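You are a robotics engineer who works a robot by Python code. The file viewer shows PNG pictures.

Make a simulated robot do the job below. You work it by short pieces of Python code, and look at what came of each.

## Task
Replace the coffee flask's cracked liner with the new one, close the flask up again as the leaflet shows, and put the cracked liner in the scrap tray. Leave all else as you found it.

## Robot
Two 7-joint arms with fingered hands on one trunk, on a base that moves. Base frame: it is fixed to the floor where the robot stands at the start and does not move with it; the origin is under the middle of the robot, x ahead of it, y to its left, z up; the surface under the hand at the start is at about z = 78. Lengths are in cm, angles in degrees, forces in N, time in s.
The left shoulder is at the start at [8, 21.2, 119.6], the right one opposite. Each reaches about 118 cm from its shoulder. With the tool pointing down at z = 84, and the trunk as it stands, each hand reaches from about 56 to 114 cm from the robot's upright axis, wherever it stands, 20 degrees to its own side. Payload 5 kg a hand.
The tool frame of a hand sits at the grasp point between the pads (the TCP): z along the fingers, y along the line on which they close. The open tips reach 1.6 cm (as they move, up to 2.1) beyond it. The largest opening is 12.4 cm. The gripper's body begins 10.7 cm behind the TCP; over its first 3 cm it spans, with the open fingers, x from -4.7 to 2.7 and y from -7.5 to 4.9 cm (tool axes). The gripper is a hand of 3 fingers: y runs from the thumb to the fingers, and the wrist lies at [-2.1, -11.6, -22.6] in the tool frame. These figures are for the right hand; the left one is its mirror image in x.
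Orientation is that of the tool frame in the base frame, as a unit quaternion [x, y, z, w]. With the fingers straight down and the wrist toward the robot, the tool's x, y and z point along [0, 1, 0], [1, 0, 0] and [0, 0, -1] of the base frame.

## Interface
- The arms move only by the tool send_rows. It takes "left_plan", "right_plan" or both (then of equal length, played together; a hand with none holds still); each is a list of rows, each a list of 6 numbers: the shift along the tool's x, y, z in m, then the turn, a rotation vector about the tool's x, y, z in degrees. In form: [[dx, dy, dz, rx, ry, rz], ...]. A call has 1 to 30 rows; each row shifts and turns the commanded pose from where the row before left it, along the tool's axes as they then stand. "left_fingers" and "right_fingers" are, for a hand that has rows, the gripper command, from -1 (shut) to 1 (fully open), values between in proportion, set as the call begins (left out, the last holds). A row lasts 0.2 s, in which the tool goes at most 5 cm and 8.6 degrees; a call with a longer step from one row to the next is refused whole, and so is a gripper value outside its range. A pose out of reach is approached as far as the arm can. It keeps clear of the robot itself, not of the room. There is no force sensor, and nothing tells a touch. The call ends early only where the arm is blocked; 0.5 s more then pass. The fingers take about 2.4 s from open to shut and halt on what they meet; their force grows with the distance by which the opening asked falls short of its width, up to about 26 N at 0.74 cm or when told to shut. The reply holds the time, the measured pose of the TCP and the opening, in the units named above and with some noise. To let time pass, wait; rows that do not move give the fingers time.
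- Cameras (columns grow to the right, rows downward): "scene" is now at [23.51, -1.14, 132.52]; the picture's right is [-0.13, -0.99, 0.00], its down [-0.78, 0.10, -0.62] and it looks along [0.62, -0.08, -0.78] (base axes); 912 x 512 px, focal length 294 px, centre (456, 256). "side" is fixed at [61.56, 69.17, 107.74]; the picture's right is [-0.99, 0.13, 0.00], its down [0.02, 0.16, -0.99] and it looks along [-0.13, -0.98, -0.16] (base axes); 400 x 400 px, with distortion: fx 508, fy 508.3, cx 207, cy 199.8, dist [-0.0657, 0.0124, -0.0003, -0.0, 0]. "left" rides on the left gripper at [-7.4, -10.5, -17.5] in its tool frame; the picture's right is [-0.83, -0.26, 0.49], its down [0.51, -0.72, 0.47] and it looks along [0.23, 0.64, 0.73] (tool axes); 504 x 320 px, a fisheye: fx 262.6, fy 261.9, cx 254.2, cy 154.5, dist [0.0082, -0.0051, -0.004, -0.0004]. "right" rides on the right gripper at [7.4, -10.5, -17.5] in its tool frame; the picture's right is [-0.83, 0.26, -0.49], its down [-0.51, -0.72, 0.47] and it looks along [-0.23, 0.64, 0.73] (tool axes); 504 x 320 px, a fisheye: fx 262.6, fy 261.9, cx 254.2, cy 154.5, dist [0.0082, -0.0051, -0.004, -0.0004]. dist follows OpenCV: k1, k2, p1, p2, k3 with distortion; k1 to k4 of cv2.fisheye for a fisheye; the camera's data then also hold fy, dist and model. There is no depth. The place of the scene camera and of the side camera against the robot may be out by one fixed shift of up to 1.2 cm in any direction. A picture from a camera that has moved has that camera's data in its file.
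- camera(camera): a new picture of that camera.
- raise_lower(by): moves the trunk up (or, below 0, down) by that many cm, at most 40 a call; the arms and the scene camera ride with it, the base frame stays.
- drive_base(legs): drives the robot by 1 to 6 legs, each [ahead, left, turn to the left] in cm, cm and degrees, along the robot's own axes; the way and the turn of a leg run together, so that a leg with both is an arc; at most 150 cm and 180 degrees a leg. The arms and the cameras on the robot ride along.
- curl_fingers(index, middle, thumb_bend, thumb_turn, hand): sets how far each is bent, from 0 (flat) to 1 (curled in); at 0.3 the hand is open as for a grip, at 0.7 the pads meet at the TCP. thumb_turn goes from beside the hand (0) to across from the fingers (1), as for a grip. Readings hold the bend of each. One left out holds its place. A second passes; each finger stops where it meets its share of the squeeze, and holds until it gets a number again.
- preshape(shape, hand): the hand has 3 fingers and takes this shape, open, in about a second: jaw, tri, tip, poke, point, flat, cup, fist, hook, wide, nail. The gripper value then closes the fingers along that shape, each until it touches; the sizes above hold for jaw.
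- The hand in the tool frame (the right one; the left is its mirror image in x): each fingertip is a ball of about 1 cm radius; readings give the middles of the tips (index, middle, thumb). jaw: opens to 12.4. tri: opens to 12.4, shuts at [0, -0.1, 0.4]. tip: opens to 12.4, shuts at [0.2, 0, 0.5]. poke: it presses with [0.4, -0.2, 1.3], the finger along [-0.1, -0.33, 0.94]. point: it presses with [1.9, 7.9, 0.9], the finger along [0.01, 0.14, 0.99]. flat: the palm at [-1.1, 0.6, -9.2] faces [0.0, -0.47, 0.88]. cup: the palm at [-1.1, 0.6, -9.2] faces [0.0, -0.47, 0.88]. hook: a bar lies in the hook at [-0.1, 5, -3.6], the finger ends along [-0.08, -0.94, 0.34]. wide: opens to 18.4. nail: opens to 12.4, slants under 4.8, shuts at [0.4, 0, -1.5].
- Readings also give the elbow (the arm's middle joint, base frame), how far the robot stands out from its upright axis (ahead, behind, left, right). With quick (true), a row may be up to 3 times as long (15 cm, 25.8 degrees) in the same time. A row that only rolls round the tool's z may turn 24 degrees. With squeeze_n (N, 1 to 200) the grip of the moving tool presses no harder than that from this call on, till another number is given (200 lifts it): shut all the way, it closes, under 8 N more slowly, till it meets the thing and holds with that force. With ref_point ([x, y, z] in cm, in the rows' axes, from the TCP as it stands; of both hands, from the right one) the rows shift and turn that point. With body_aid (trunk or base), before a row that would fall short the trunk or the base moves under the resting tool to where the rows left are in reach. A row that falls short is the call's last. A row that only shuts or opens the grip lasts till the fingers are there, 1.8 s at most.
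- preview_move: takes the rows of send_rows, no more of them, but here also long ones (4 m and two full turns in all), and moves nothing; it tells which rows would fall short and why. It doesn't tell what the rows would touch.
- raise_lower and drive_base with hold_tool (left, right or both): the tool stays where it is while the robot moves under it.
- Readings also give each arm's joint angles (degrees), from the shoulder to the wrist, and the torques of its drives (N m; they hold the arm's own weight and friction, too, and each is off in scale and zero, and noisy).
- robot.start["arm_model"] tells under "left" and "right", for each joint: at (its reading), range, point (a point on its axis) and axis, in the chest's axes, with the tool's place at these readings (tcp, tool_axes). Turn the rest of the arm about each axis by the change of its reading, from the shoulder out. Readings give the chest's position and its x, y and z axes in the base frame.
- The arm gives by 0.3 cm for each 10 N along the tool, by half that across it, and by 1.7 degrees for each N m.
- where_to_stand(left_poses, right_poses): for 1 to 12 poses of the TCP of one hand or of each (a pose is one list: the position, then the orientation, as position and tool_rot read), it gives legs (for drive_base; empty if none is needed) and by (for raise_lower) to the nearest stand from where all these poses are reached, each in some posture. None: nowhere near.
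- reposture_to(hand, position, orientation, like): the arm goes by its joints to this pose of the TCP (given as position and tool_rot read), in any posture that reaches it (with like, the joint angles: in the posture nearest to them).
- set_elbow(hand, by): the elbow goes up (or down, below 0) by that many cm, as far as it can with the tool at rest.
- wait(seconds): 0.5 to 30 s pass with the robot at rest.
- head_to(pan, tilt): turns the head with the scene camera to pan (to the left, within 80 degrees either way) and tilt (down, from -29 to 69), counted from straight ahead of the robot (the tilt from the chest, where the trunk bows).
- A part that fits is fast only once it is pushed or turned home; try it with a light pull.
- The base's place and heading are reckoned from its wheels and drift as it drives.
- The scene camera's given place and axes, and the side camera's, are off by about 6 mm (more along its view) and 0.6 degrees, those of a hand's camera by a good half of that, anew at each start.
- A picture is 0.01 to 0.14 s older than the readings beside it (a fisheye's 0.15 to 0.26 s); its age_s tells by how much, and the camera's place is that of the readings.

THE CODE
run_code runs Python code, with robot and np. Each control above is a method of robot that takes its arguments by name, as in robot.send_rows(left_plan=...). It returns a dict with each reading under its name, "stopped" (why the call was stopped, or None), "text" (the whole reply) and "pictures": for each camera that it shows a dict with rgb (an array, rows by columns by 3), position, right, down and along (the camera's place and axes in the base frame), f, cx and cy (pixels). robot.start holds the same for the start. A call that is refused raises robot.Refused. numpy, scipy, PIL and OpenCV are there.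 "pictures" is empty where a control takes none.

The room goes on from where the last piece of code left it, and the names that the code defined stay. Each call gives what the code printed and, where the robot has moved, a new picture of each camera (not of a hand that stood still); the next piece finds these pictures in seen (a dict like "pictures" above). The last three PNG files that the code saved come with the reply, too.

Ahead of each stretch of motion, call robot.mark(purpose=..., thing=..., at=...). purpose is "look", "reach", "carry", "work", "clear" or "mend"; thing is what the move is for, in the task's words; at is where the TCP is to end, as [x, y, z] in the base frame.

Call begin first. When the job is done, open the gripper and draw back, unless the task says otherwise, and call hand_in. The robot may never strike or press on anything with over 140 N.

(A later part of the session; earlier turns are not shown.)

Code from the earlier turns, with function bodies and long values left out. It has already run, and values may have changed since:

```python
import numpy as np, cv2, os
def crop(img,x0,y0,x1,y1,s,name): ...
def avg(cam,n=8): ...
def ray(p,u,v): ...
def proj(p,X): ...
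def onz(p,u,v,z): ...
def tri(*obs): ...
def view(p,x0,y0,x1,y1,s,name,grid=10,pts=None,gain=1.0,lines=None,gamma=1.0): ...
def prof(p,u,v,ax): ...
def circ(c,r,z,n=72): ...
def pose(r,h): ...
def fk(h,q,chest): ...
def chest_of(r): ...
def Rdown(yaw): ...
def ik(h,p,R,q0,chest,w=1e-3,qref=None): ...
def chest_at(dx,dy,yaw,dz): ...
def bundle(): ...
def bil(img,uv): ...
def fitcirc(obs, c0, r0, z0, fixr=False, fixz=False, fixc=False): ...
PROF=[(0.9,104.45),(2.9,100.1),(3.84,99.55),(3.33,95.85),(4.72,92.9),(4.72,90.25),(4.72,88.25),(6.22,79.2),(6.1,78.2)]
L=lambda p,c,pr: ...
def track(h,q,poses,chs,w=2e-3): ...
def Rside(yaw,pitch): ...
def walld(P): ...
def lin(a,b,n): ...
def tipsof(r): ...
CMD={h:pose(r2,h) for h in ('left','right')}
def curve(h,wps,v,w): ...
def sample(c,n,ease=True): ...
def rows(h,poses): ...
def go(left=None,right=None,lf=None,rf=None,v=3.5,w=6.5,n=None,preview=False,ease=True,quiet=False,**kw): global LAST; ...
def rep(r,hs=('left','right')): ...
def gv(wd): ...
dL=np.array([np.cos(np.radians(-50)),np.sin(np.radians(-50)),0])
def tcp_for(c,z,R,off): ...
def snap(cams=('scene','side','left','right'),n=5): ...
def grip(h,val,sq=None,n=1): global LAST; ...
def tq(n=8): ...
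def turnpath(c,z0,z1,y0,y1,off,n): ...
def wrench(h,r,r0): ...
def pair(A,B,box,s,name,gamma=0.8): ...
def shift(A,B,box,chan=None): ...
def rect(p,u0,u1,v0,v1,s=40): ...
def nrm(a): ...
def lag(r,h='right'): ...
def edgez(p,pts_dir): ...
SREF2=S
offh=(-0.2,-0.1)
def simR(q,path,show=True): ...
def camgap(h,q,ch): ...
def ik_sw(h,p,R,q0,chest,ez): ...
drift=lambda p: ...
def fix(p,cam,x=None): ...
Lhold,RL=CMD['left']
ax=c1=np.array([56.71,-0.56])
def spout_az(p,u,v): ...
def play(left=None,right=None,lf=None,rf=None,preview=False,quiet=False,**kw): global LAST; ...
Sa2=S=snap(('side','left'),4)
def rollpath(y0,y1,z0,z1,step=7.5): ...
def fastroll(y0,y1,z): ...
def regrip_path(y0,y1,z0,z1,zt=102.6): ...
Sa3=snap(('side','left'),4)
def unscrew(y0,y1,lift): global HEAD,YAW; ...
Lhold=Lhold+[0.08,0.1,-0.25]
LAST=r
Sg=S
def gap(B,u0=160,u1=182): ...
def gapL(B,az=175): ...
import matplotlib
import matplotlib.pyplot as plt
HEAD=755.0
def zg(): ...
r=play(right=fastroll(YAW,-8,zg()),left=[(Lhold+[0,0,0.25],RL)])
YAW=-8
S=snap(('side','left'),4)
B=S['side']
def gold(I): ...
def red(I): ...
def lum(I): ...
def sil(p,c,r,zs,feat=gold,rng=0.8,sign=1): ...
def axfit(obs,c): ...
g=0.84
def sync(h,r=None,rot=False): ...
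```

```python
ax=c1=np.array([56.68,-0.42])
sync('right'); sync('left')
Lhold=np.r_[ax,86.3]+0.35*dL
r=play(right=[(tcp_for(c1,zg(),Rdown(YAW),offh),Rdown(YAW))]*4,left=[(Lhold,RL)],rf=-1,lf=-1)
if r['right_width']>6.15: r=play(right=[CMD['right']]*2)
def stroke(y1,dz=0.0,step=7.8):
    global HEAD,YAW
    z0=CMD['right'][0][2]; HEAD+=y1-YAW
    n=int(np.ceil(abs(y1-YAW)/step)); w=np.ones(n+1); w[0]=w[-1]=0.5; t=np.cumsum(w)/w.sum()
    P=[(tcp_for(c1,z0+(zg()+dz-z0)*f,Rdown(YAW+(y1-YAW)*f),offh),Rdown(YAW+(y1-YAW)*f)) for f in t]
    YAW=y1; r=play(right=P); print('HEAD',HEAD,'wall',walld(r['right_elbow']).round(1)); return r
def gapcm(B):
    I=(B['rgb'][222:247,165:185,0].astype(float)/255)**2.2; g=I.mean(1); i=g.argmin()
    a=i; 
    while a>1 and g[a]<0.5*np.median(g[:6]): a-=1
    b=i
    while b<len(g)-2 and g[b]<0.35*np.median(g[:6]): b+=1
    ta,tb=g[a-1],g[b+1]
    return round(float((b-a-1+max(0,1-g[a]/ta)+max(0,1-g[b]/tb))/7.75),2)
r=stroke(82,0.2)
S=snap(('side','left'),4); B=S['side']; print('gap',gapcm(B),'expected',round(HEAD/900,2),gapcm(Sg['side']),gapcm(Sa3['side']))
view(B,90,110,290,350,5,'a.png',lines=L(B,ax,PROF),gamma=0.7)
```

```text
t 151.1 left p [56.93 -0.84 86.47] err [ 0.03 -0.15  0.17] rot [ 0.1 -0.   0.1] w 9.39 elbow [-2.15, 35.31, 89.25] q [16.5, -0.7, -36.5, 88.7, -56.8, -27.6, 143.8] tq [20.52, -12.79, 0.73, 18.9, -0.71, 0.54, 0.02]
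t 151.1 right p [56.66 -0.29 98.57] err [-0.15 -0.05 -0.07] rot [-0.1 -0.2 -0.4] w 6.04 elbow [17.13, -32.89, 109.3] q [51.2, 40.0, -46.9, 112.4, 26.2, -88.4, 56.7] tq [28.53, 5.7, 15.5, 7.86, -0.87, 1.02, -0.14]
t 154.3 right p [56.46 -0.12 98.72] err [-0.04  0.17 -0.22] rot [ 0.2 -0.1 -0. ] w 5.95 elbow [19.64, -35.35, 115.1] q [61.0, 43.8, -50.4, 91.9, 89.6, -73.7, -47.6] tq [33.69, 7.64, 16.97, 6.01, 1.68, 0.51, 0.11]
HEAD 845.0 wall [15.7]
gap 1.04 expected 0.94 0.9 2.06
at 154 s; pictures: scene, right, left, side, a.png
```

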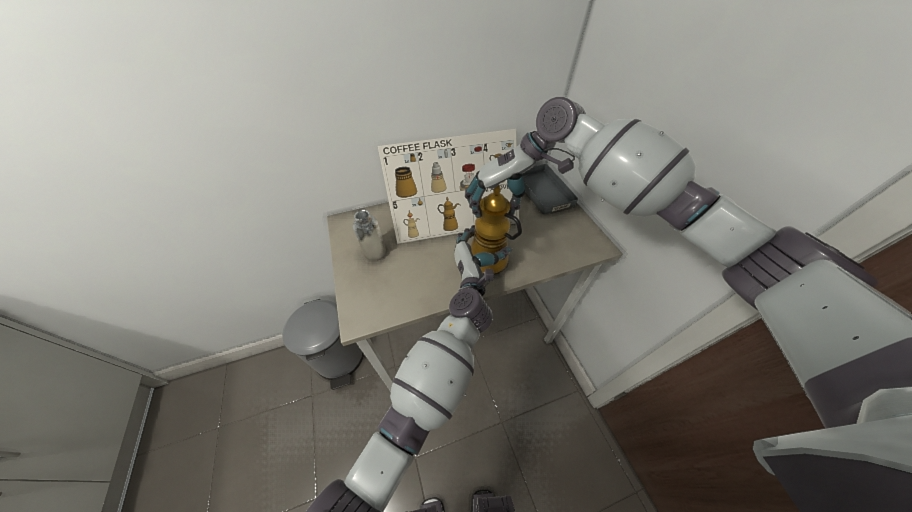

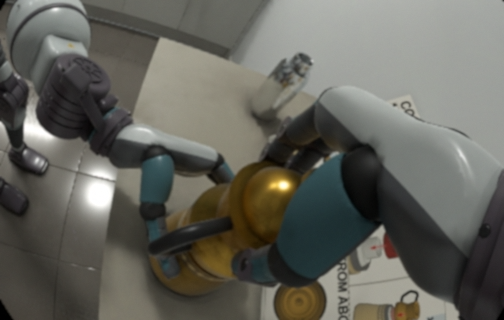

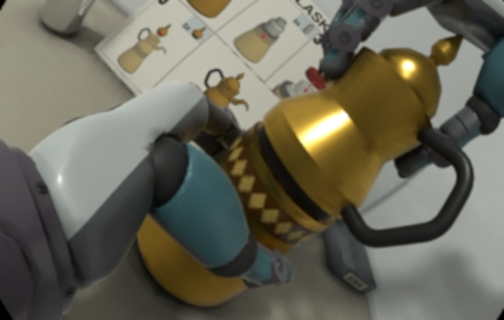

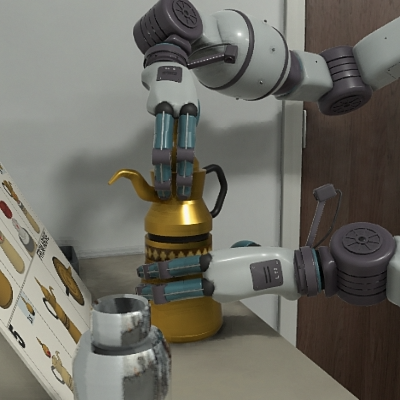

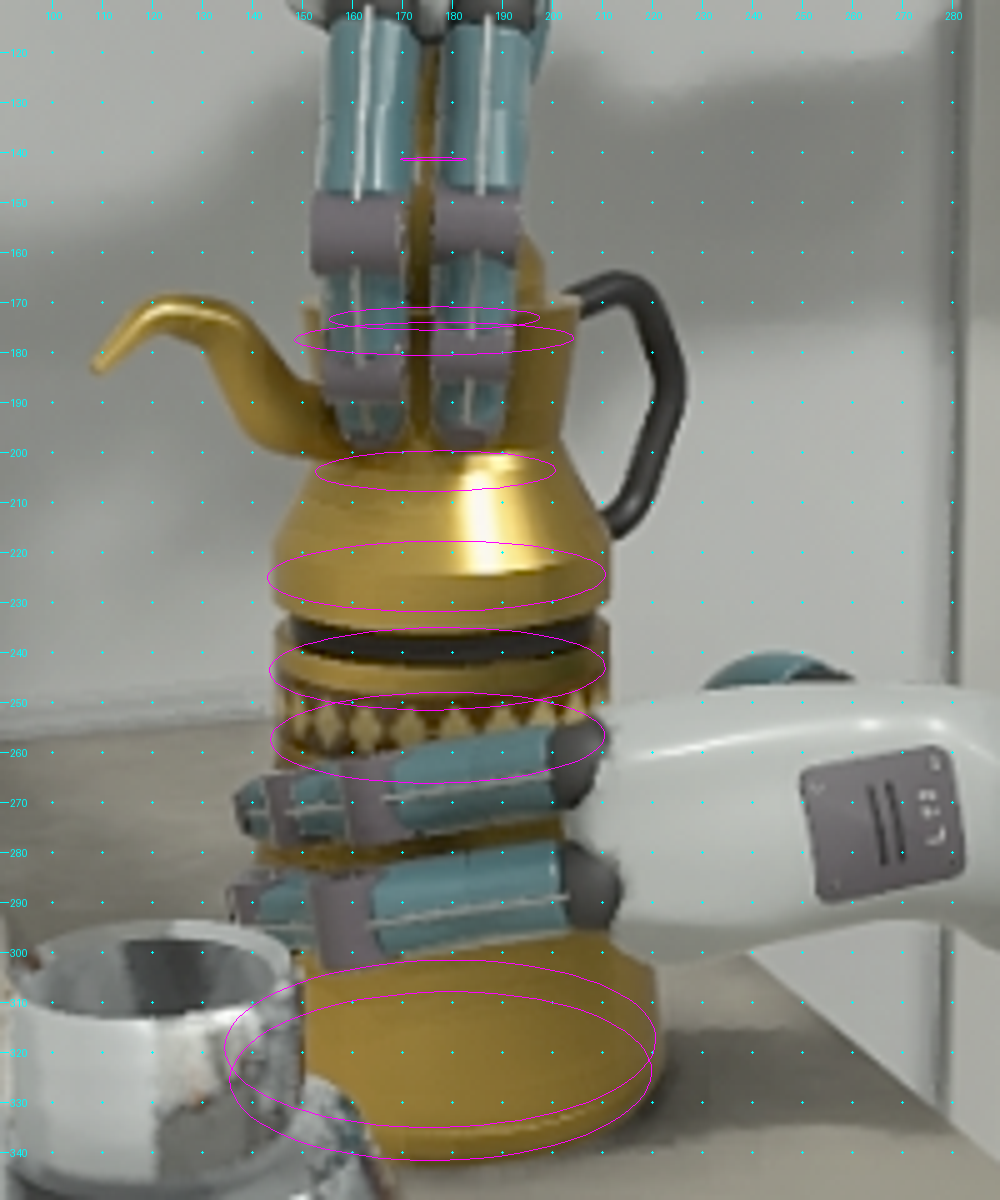

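```python
def gap2(B,v0=226,v1=247):
    out=[]
    for u in range(166,188,3):
        g=((B['rgb'][v0:v1,u:u+3,0].astype(float)/255)**2.2).mean(1); i=g.argmin(); m=g[i]
        dark=np.where(g<m+0.03)[0]; dark=dark[abs(dark-i)<12]; a,b=dark.min(),dark.max()
        top=g[a-2]; bot=g[min(b+2,len(g)-1)]
        out.append((a+v0-0.5-np.clip((top-g[a-1])/(top-m),0,1), b+v0+0.5+np.clip((bot-g[b+1])/(bot-m),0,1)))
    o=np.mean(out,0); return o.round(2),round(float((o[1]-o[0])/7.75),2)
for n,X in (('310',Sa3),('753',Sg),('845',S)): print(n,gap2(X['side']),gap(X['side'],166,186).tolist())
pair(Sg['left'],S['left'],(220,100,360,240),5,'b.png',gamma=0.6)
```

```text
310 (array([239.97, 242.89]), 0.38) [1.75, 0.62, 0.62, 0.61, 0.6, 0.59, 0.57, 0.56, 0.56, 0.62, 0.59, 0.6, 0.36, 0.01, 0.01, 0.2, 0.38, 0.35, 0.33]
Traceback (most recent call last):
  File "code56", line 10, in <module>
    for n,X in (('310',Sa3),('753',Sg),('845',S)): print(n,gap2(X['side']),gap(X['side'],166,186).tolist())
                                                           ~~~~^^^^^^^^^^^
  File "code56", line 8, in gap2
    out.append((a+v0-0.5-np.clip((top-g[a-1])/(top-m),0,1), b+v0+0.5+np.clip((bot-g[b+1])/(bot-m),0,1)))
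                                                                                  ~^^^^^
IndexError: index 21 is out of bounds for axis 0 with size 21
at 154 s; pictures: none, as the robot has not moved
```

```python
for n,X in (('310',Sa3),('753',Sg),('845',S)):
    g=((X['side']['rgb'][230:247,168:184,0].astype(float)/255)**2.2).mean(1); print(n,np.round(g*100,0).astype(int).tolist())
pair(Sg['left'],S['left'],(220,100,360,240),5,'b.png',gamma=0.6)
pair(Sg['side'],S['side'],(135,215,220,265),8,'a.png',gamma=0.6)
```

```text
310 [18, 17, 17, 17, 16, 16, 16, 18, 17, 17, 12, 0, 0, 5, 11, 10, 9]
753 [16, 17, 18, 18, 18, 4, 0, 0, 0, 0, 0, 1, 12, 11, 11, 10, 10]
845 [18, 17, 19, 19, 19, 18, 6, 0, 0, 0, 0, 1, 0, 3, 12, 11, 10]
at 154 s; pictures: b.png, a.png
```

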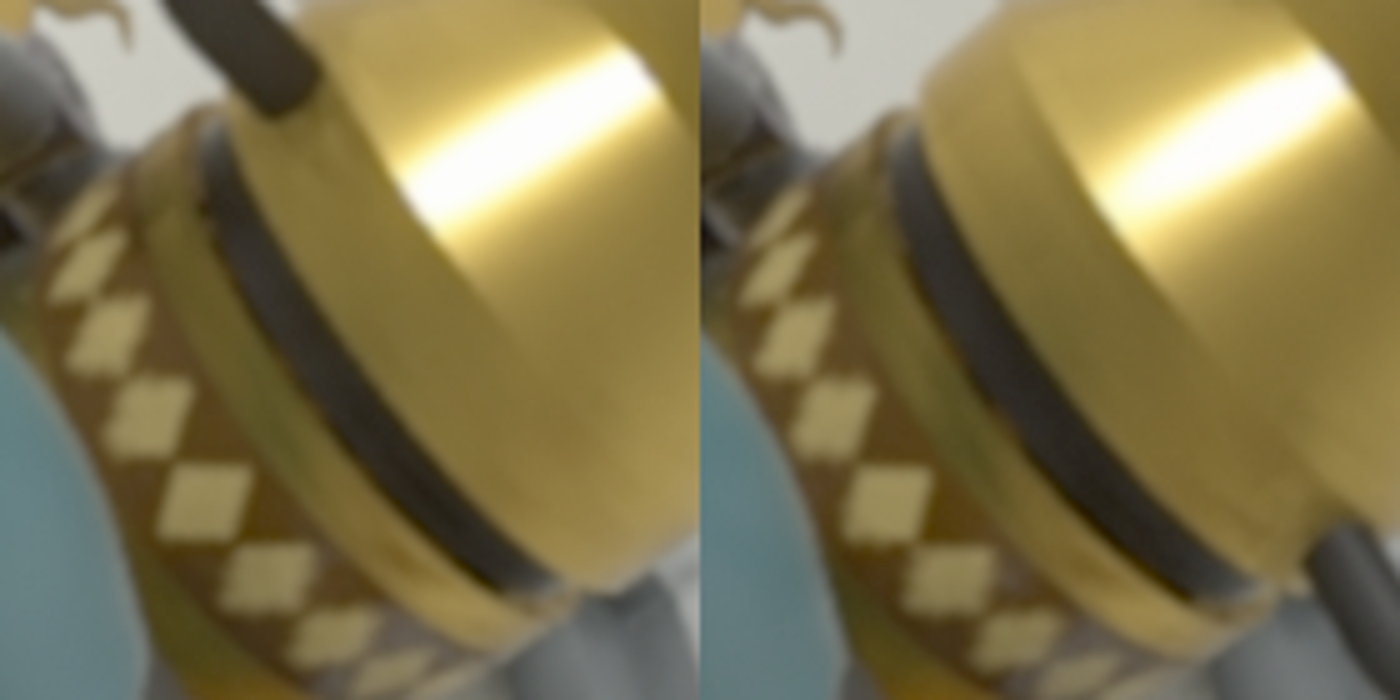

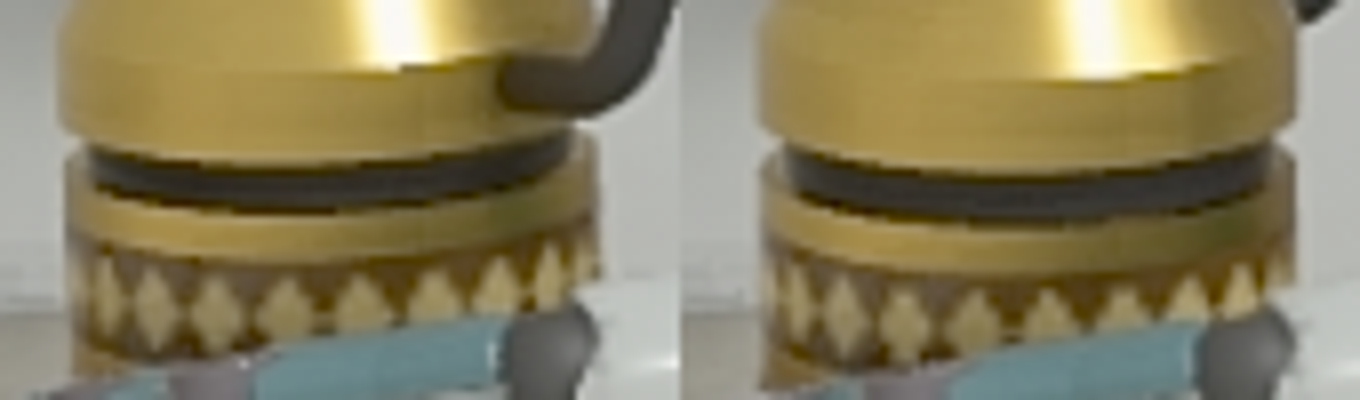

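```python
def regrip(y0,lift,look=False):
    global YAW
    r=play(right=[(tcp_for(c1,zg(),Rdown(YAW),offh),Rdown(YAW))]*2,rf=gv(9.3),quiet=True)
    if r['right_width']<8.6: r=play(right=[CMD['right']],quiet=True)
    r=play(right=regrip_path(YAW,y0,zg(),zg(),zg()+4.7) if lift else fastroll(YAW,y0,zg()),quiet=True); YAW=y0
    e=np.array(r['right_position'])-CMD['right'][0]; print('free err',e.round(2),'w',r['right_width'])
    if look:
        g=((avg('side',3)['rgb'][228:247,168:184,0].astype(float)/255)**2.2).mean(1); print(np.round(g*100,0).astype(int).tolist())
    if np.abs(e).max()>0.15: CMD['right']=(CMD['right'][0]+0.7*e,CMD['right'][1])
    r=play(right=[(tcp_for(c1,zg(),Rdown(YAW),offh),Rdown(YAW))]*3,rf=-1,quiet=True)
    if r['right_width']>6.15: r=play(right=[CMD['right']]*2,quiet=True)
    print('grip',r['right_width'],'lag',round(lag(r),2))
regrip(-20,True,True)
r=stroke(80,0.45); rep(r,['left'])
S=snap(('side','left'),4); B=S['side']
g=((B['rgb'][228:247,168:184,0].astype(float)/255)**2.2).mean(1); print(np.round(g*100,0).astype(int).tolist())
view(B,90,110,290,350,5,'a.png',lines=L(B,ax,PROF),gamma=0.7)
pair(Sg['left'],S['left'],(220,100,360,240),5,'b.png',gamma=0.6)
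```

```text
free err [-0.17 -0.03 -0.02] w 9.39
[18, 18, 17, 17, 18, 19, 18, 18, 9, 0, 0, 0, 0, 0, 0, 2, 12, 11, 10]
grip 5.86 lag -0.01
t 164.7 right p [56.66 -0.25 99.06] err [ 0.16  0.04 -0.24] rot [0.2 0.1 0. ] w 5.81 elbow [19.53, -36.13, 117.14] q [63.2, 45.3, -54.3, 92.4, 90.7, -70.7, -45.3] tq [40.21, 7.22, 19.17, 6.79, 1.95, 1.48, 0.08]
HEAD 945.0 wall [14.9]
t 164.7 left p [56.88 -0.79 86.53] err [-0.02 -0.1   0.23] rot [ 0.3 -0.1  0.2] w 9.31 elbow [-2.1, 34.99, 89.43] q [16.4, -0.9, -36.5, 88.7, -57.3, -27.8, 143.9] tq [18.5, -10.69, 2.26, 15.5, -0.43, -0.36, -0.04]
[17, 17, 19, 18, 18, 18, 1, 0, 0, 0, 0, 0, 1, 2, 11, 12, 11, 10, 10]
at 165 s; pictures: scene, side, a.png, b.png
```

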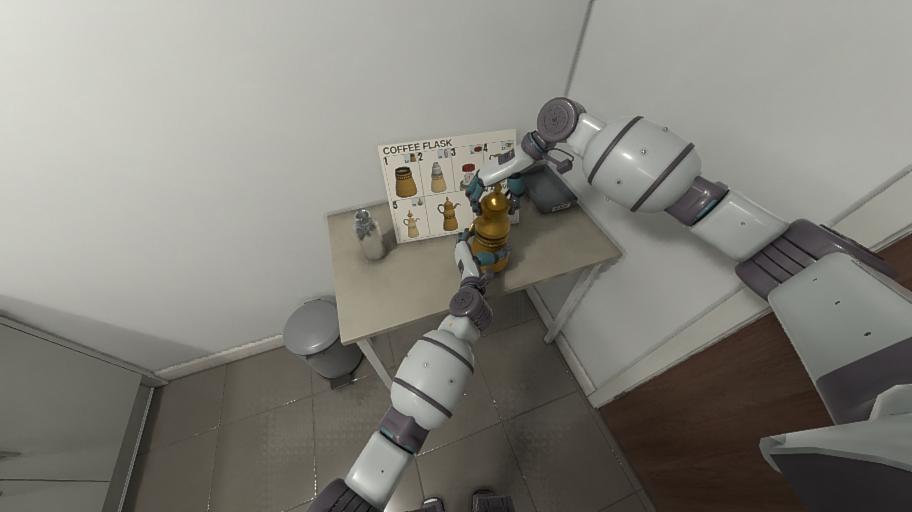

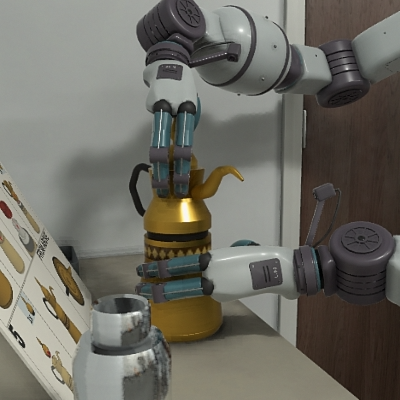

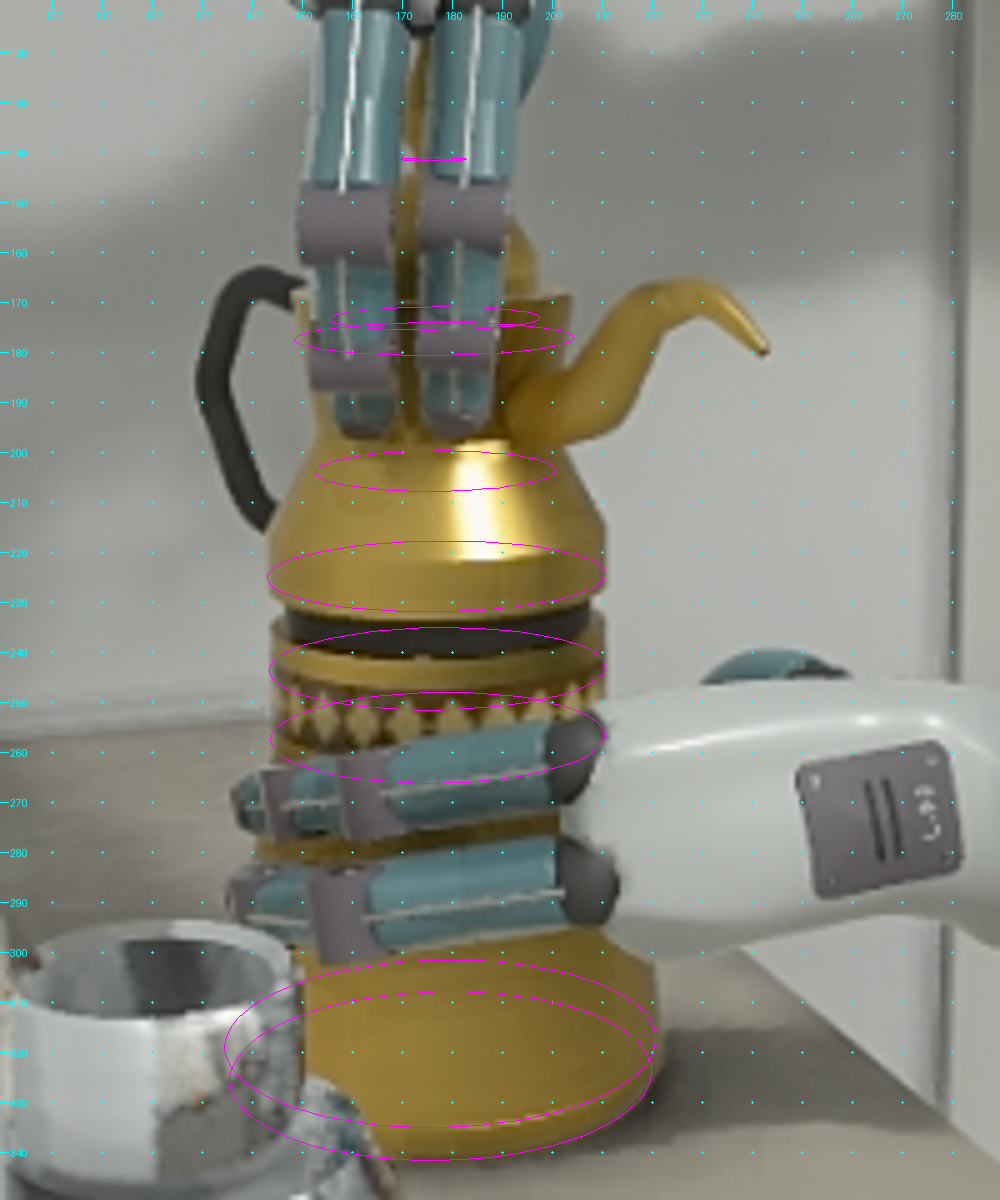

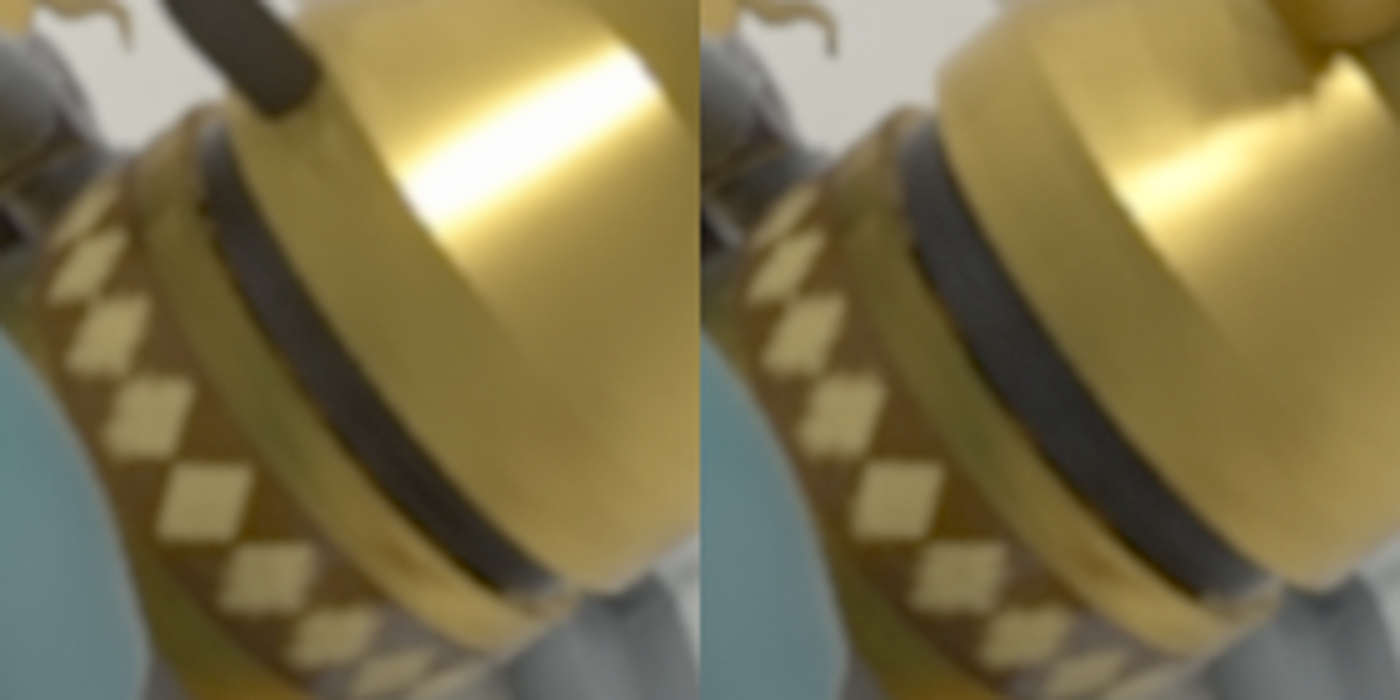

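```python
def gp():
    g=((avg('side',3)['rgb'][224:247,168:184,0].astype(float)/255)**2.2).mean(1); print(np.round(g*100,0).astype(int).tolist())
regrip(1,False,True)
r=stroke(83,0.3); gp(); rep(r,['left'])
S=snap(('side','left'),4); B=S['side']
view(B,90,110,290,350,5,'a.png',lines=L(B,ax,PROF),gamma=0.7)
pair(Sg['left'],S['left'],(220,100,360,240),5,'b.png',gamma=0.6)
```

```text
free err [-0.04 -0.08 -0.15] w 9.4
[18, 17, 17, 18, 19, 18, 18, 16, 1, 0, 0, 1, 0, 0, 0, 2, 11, 11, 10]
grip 6.0 lag 0.18
t 173.8 right p [56.52 -0.24 99.  ] err [ 0.03  0.06 -0.24] rot [ 0.3 -0.5  0.2] w 5.92 elbow [20.03, -35.93, 117.77] q [64.7, 45.4, -56.1, 91.4, 93.1, -70.9, -49.1] tq [37.12, 7.71, 18.37, 3.98, 1.47, 0.45, 0.01]
HEAD 1027.0 wall [15.]
[19, 19, 18, 18, 18, 17, 19, 19, 18, 19, 1, 0, 0, 0, 1, 0, 0, 1, 1, 12, 12, 11, 11]
t 173.8 left p [56.95 -0.83 86.44] err [ 0.05 -0.14  0.14] rot [ 0.1 -0.3  0.2] w 9.36 elbow [-2.18, 35.04, 89.39] q [16.3, -1.0, -36.4, 88.6, -57.8, -27.6, 144.2] tq [20.92, -10.91, 2.92, 17.3, -0.49, -0.28, 0.11]
at 174 s; pictures: scene, right, side, a.png, b.png
```

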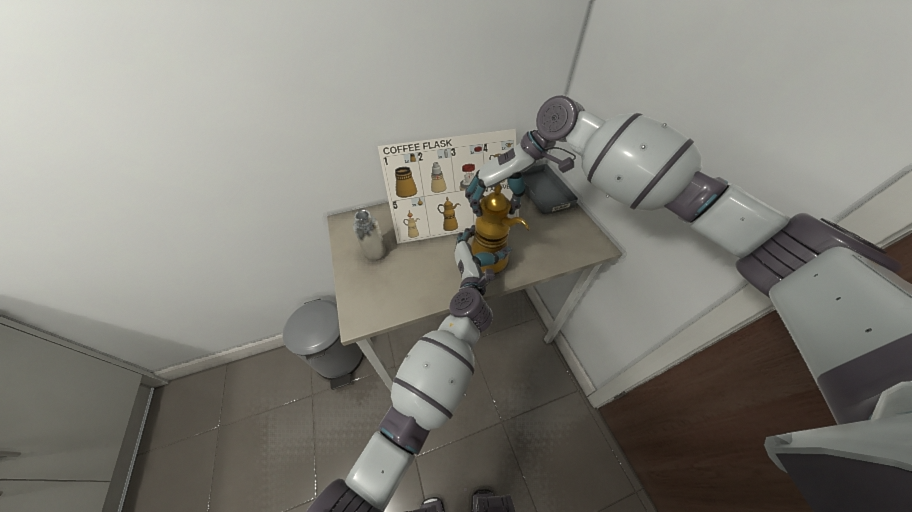

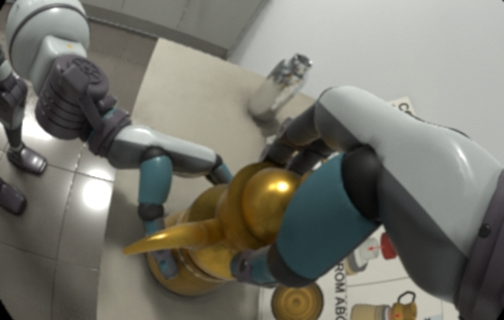

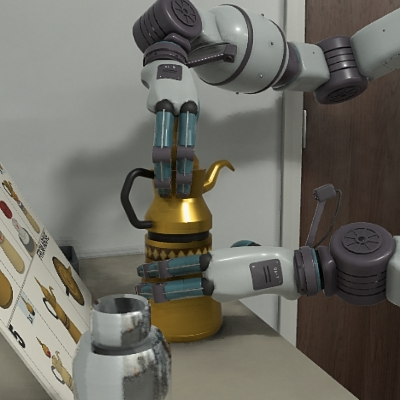

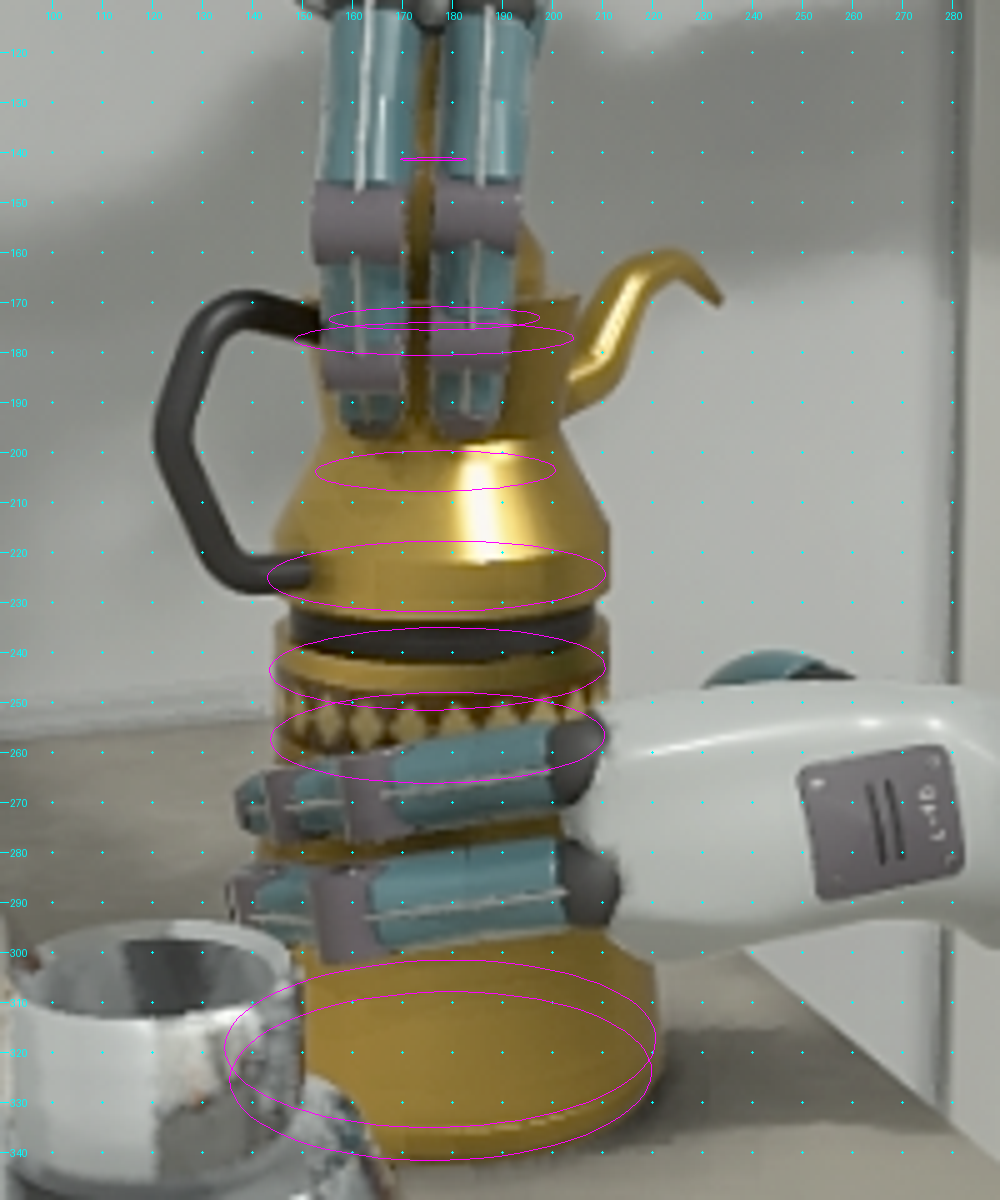

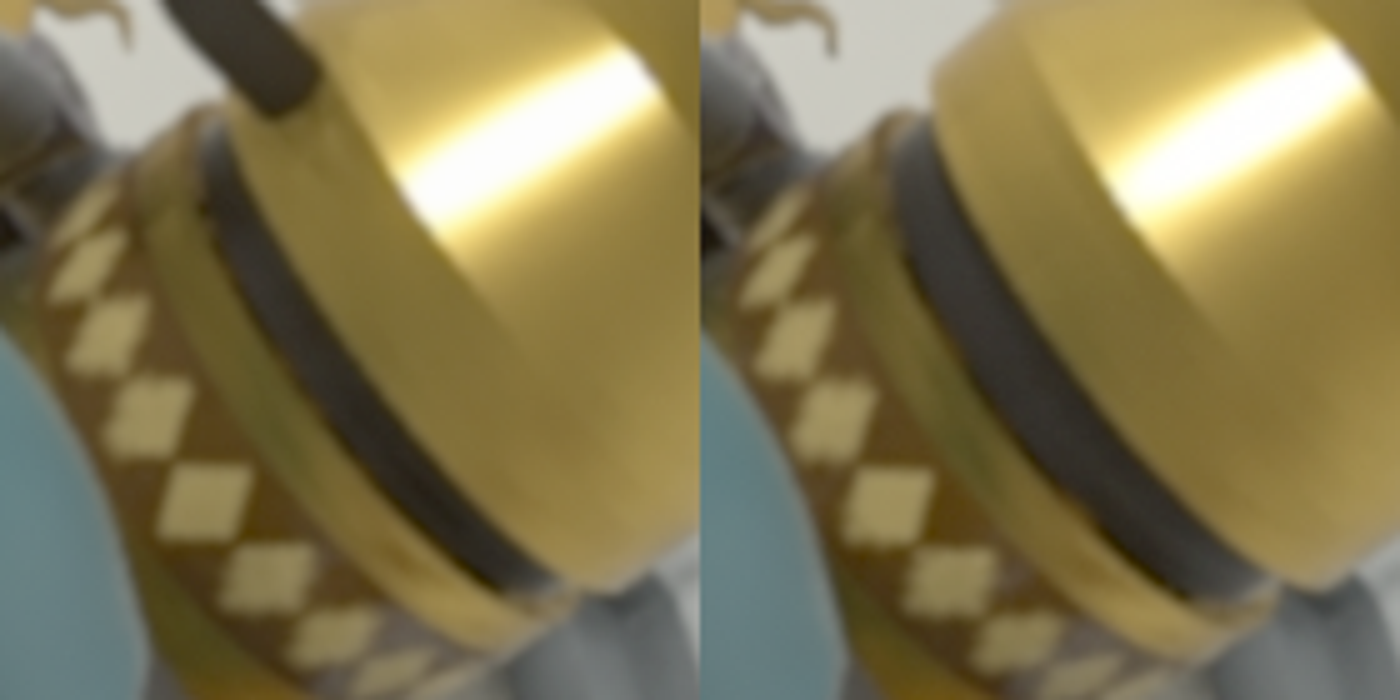

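```python
def gapnow():
    g=((avg('side',3)['rgb'][222:248,168:184,0].astype(float)/255)**2.2).mean(1)*100
    top=np.median(g[1:6]); bot=g[-3:].mean(); i=np.where(g<2.5)[0]; a,b=i.min(),i.max()
    return round(float((b-a+1+np.clip(1-g[a-1]/top,0,1)+np.clip(1-g[b+1]/bot,0,1))/7.75),2), round(float(b+222.5+np.clip(1-g[b+1]/bot,0,1)),2)
regrip(-19,True); print(gapnow())
for y1 in (15,38,60,80):
    r=stroke(y1,0.4); gq=gapnow(); print('gap',gq,'thread',round(HEAD/900,2))
    if gq[0]>HEAD/900+0.13: break
S=snap(('side','left'),4); B=S['side']
view(B,90,110,290,350,5,'a.png',lines=L(B,ax,PROF),gamma=0.7)
pair(Sg['left'],S['left'],(220,100,360,240),5,'b.png',gamma=0.6)
```

```text
free err [0.1  0.09 0.11] w 9.49
grip 5.96 lag 0.06
(1.16, 243.5)
t 182.5 right p [56.86 -0.21 99.  ] err [ 0.14 -0.01 -0.38] rot [-0.3 -0.4 -0.2] w 5.91 elbow [16.96, -38.39, 116.94] q [61.4, 49.3, -59.3, 111.1, 42.9, -69.0, 41.5] tq [34.24, 6.69, 19.17, 5.84, -0.8, 1.97, -0.11]
HEAD 1061.0 wall [13.2]
gap (1.11, 242.11) thread 1.18
t 183.7 right p [56.59 -0.2  99.3 ] err [-0.05  0.   -0.1 ] rot [-0.3 -0.1 -0.4] w 5.9 elbow [16.9, -39.5, 118.93] q [64.1, 51.4, -61.0, 106.4, 61.4, -59.2, 12.4] tq [30.17, 5.97, 16.59, 2.53, 0.06, 1.6, 0.08]
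HEAD 1084.0 wall [12.2]
gap (1.55, 243.09) thread 1.2
at 184 s; pictures: scene, right, side, a.png, b.png
```

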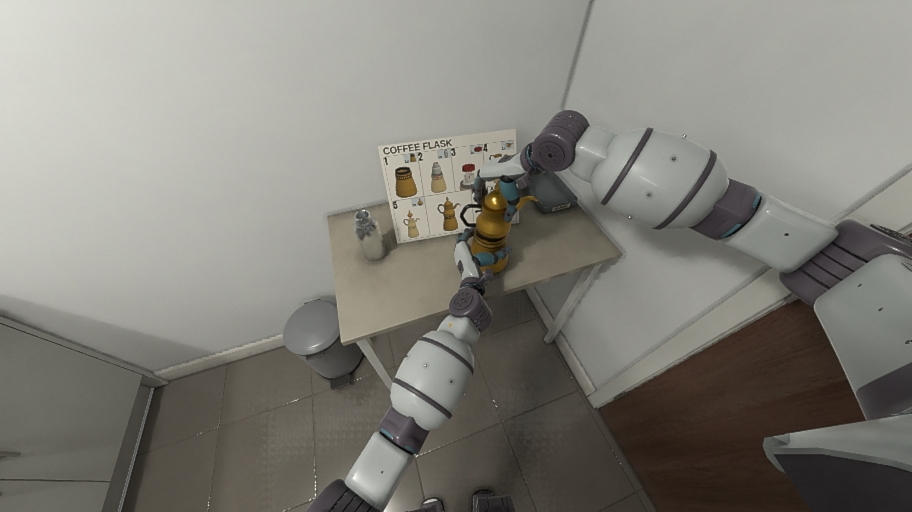

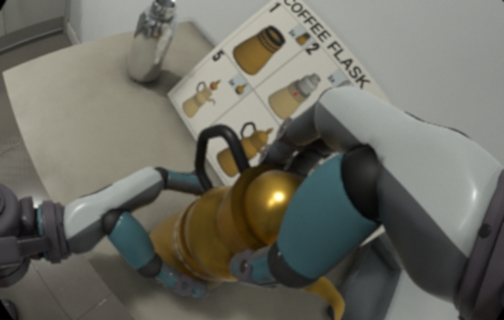

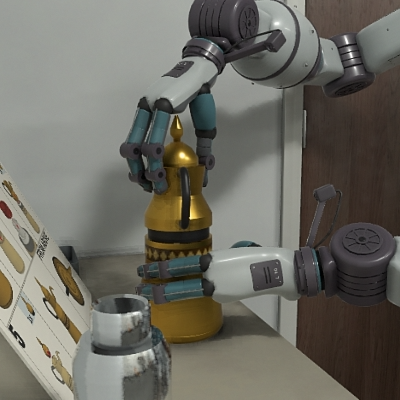

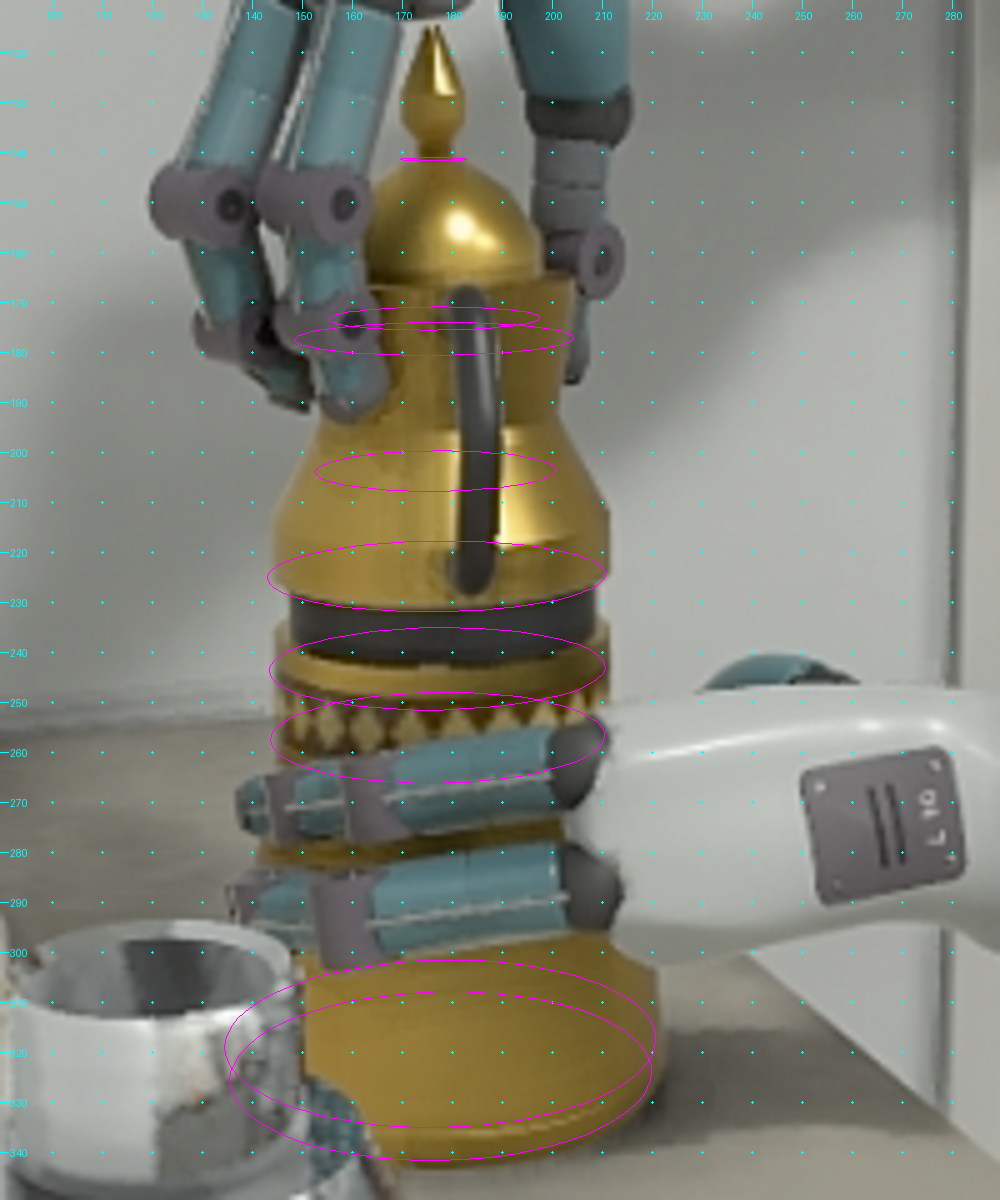

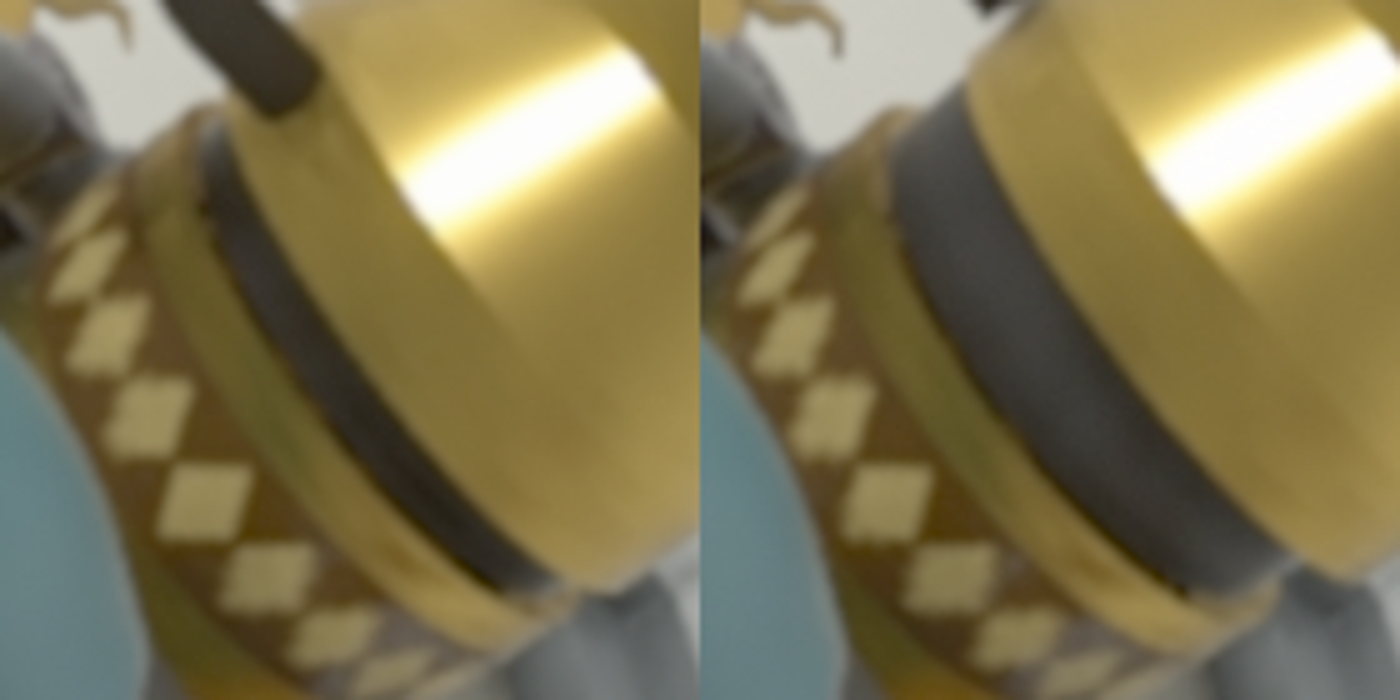

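```python
Prel=CMD['right']; rrel=LAST; Srel=S
robot.mark(purpose='carry',thing='head of the coffee flask (with its lid)',at=[62,-28,84.5])
r=go(right=[(Prel[0]+[0,0,6],Prel[1])],v=1.8)
r=robot.set_elbow(hand='right',by=-10); LAST=r; rep(r)
S=snap(('side','left','scene'),6); B=S['side']; Sh=S
view(B,110,110,250,300,7,'a.png',gamma=0.7)
view(S['left'],200,0,504,260,4,'b.png',gamma=0.7,grid=20)
```

```text
t 185.2 right p [ 56.74  -0.29 105.31] err [ 0.1  -0.09 -0.09] rot [-0.2 -0.1 -0.3] w 5.9 elbow [17.99, -40.01, 121.11] q [67.8, 51.8, -58.7, 108.3, 64.8, -64.2, 13.0] tq [29.66, 4.7, 16.08, 3.13, -0.02, 1.64, -0.14]
t 186.6 left p [56.89 -0.81 86.44] err [-0.01 -0.12  0.14] rot [ 0.2 -0.2  0.3] w 9.34 elbow [-2.05, 35.29, 89.52] q [16.3, -0.9, -36.4, 88.6, -57.5, -27.5, 144.2] tq [20.24, -13.6, 0.5, 17.68, -0.6, 0.86, 0.08]
t 186.6 right p [ 56.73  -0.27 105.35] err [ 0.09 -0.07 -0.05] rot [-0.2 -0.1 -0.3] w 5.89 elbow [16.86, -34.4, 110.75] q [52.0, 41.7, -35.4, 108.3, 57.1, -78.0, 4.9] tq [30.09, 7.58, 14.34, 5.46, 0.2, 1.61, 0.02]
at 187 s; pictures: scene, right, side, a.png, b.png
```

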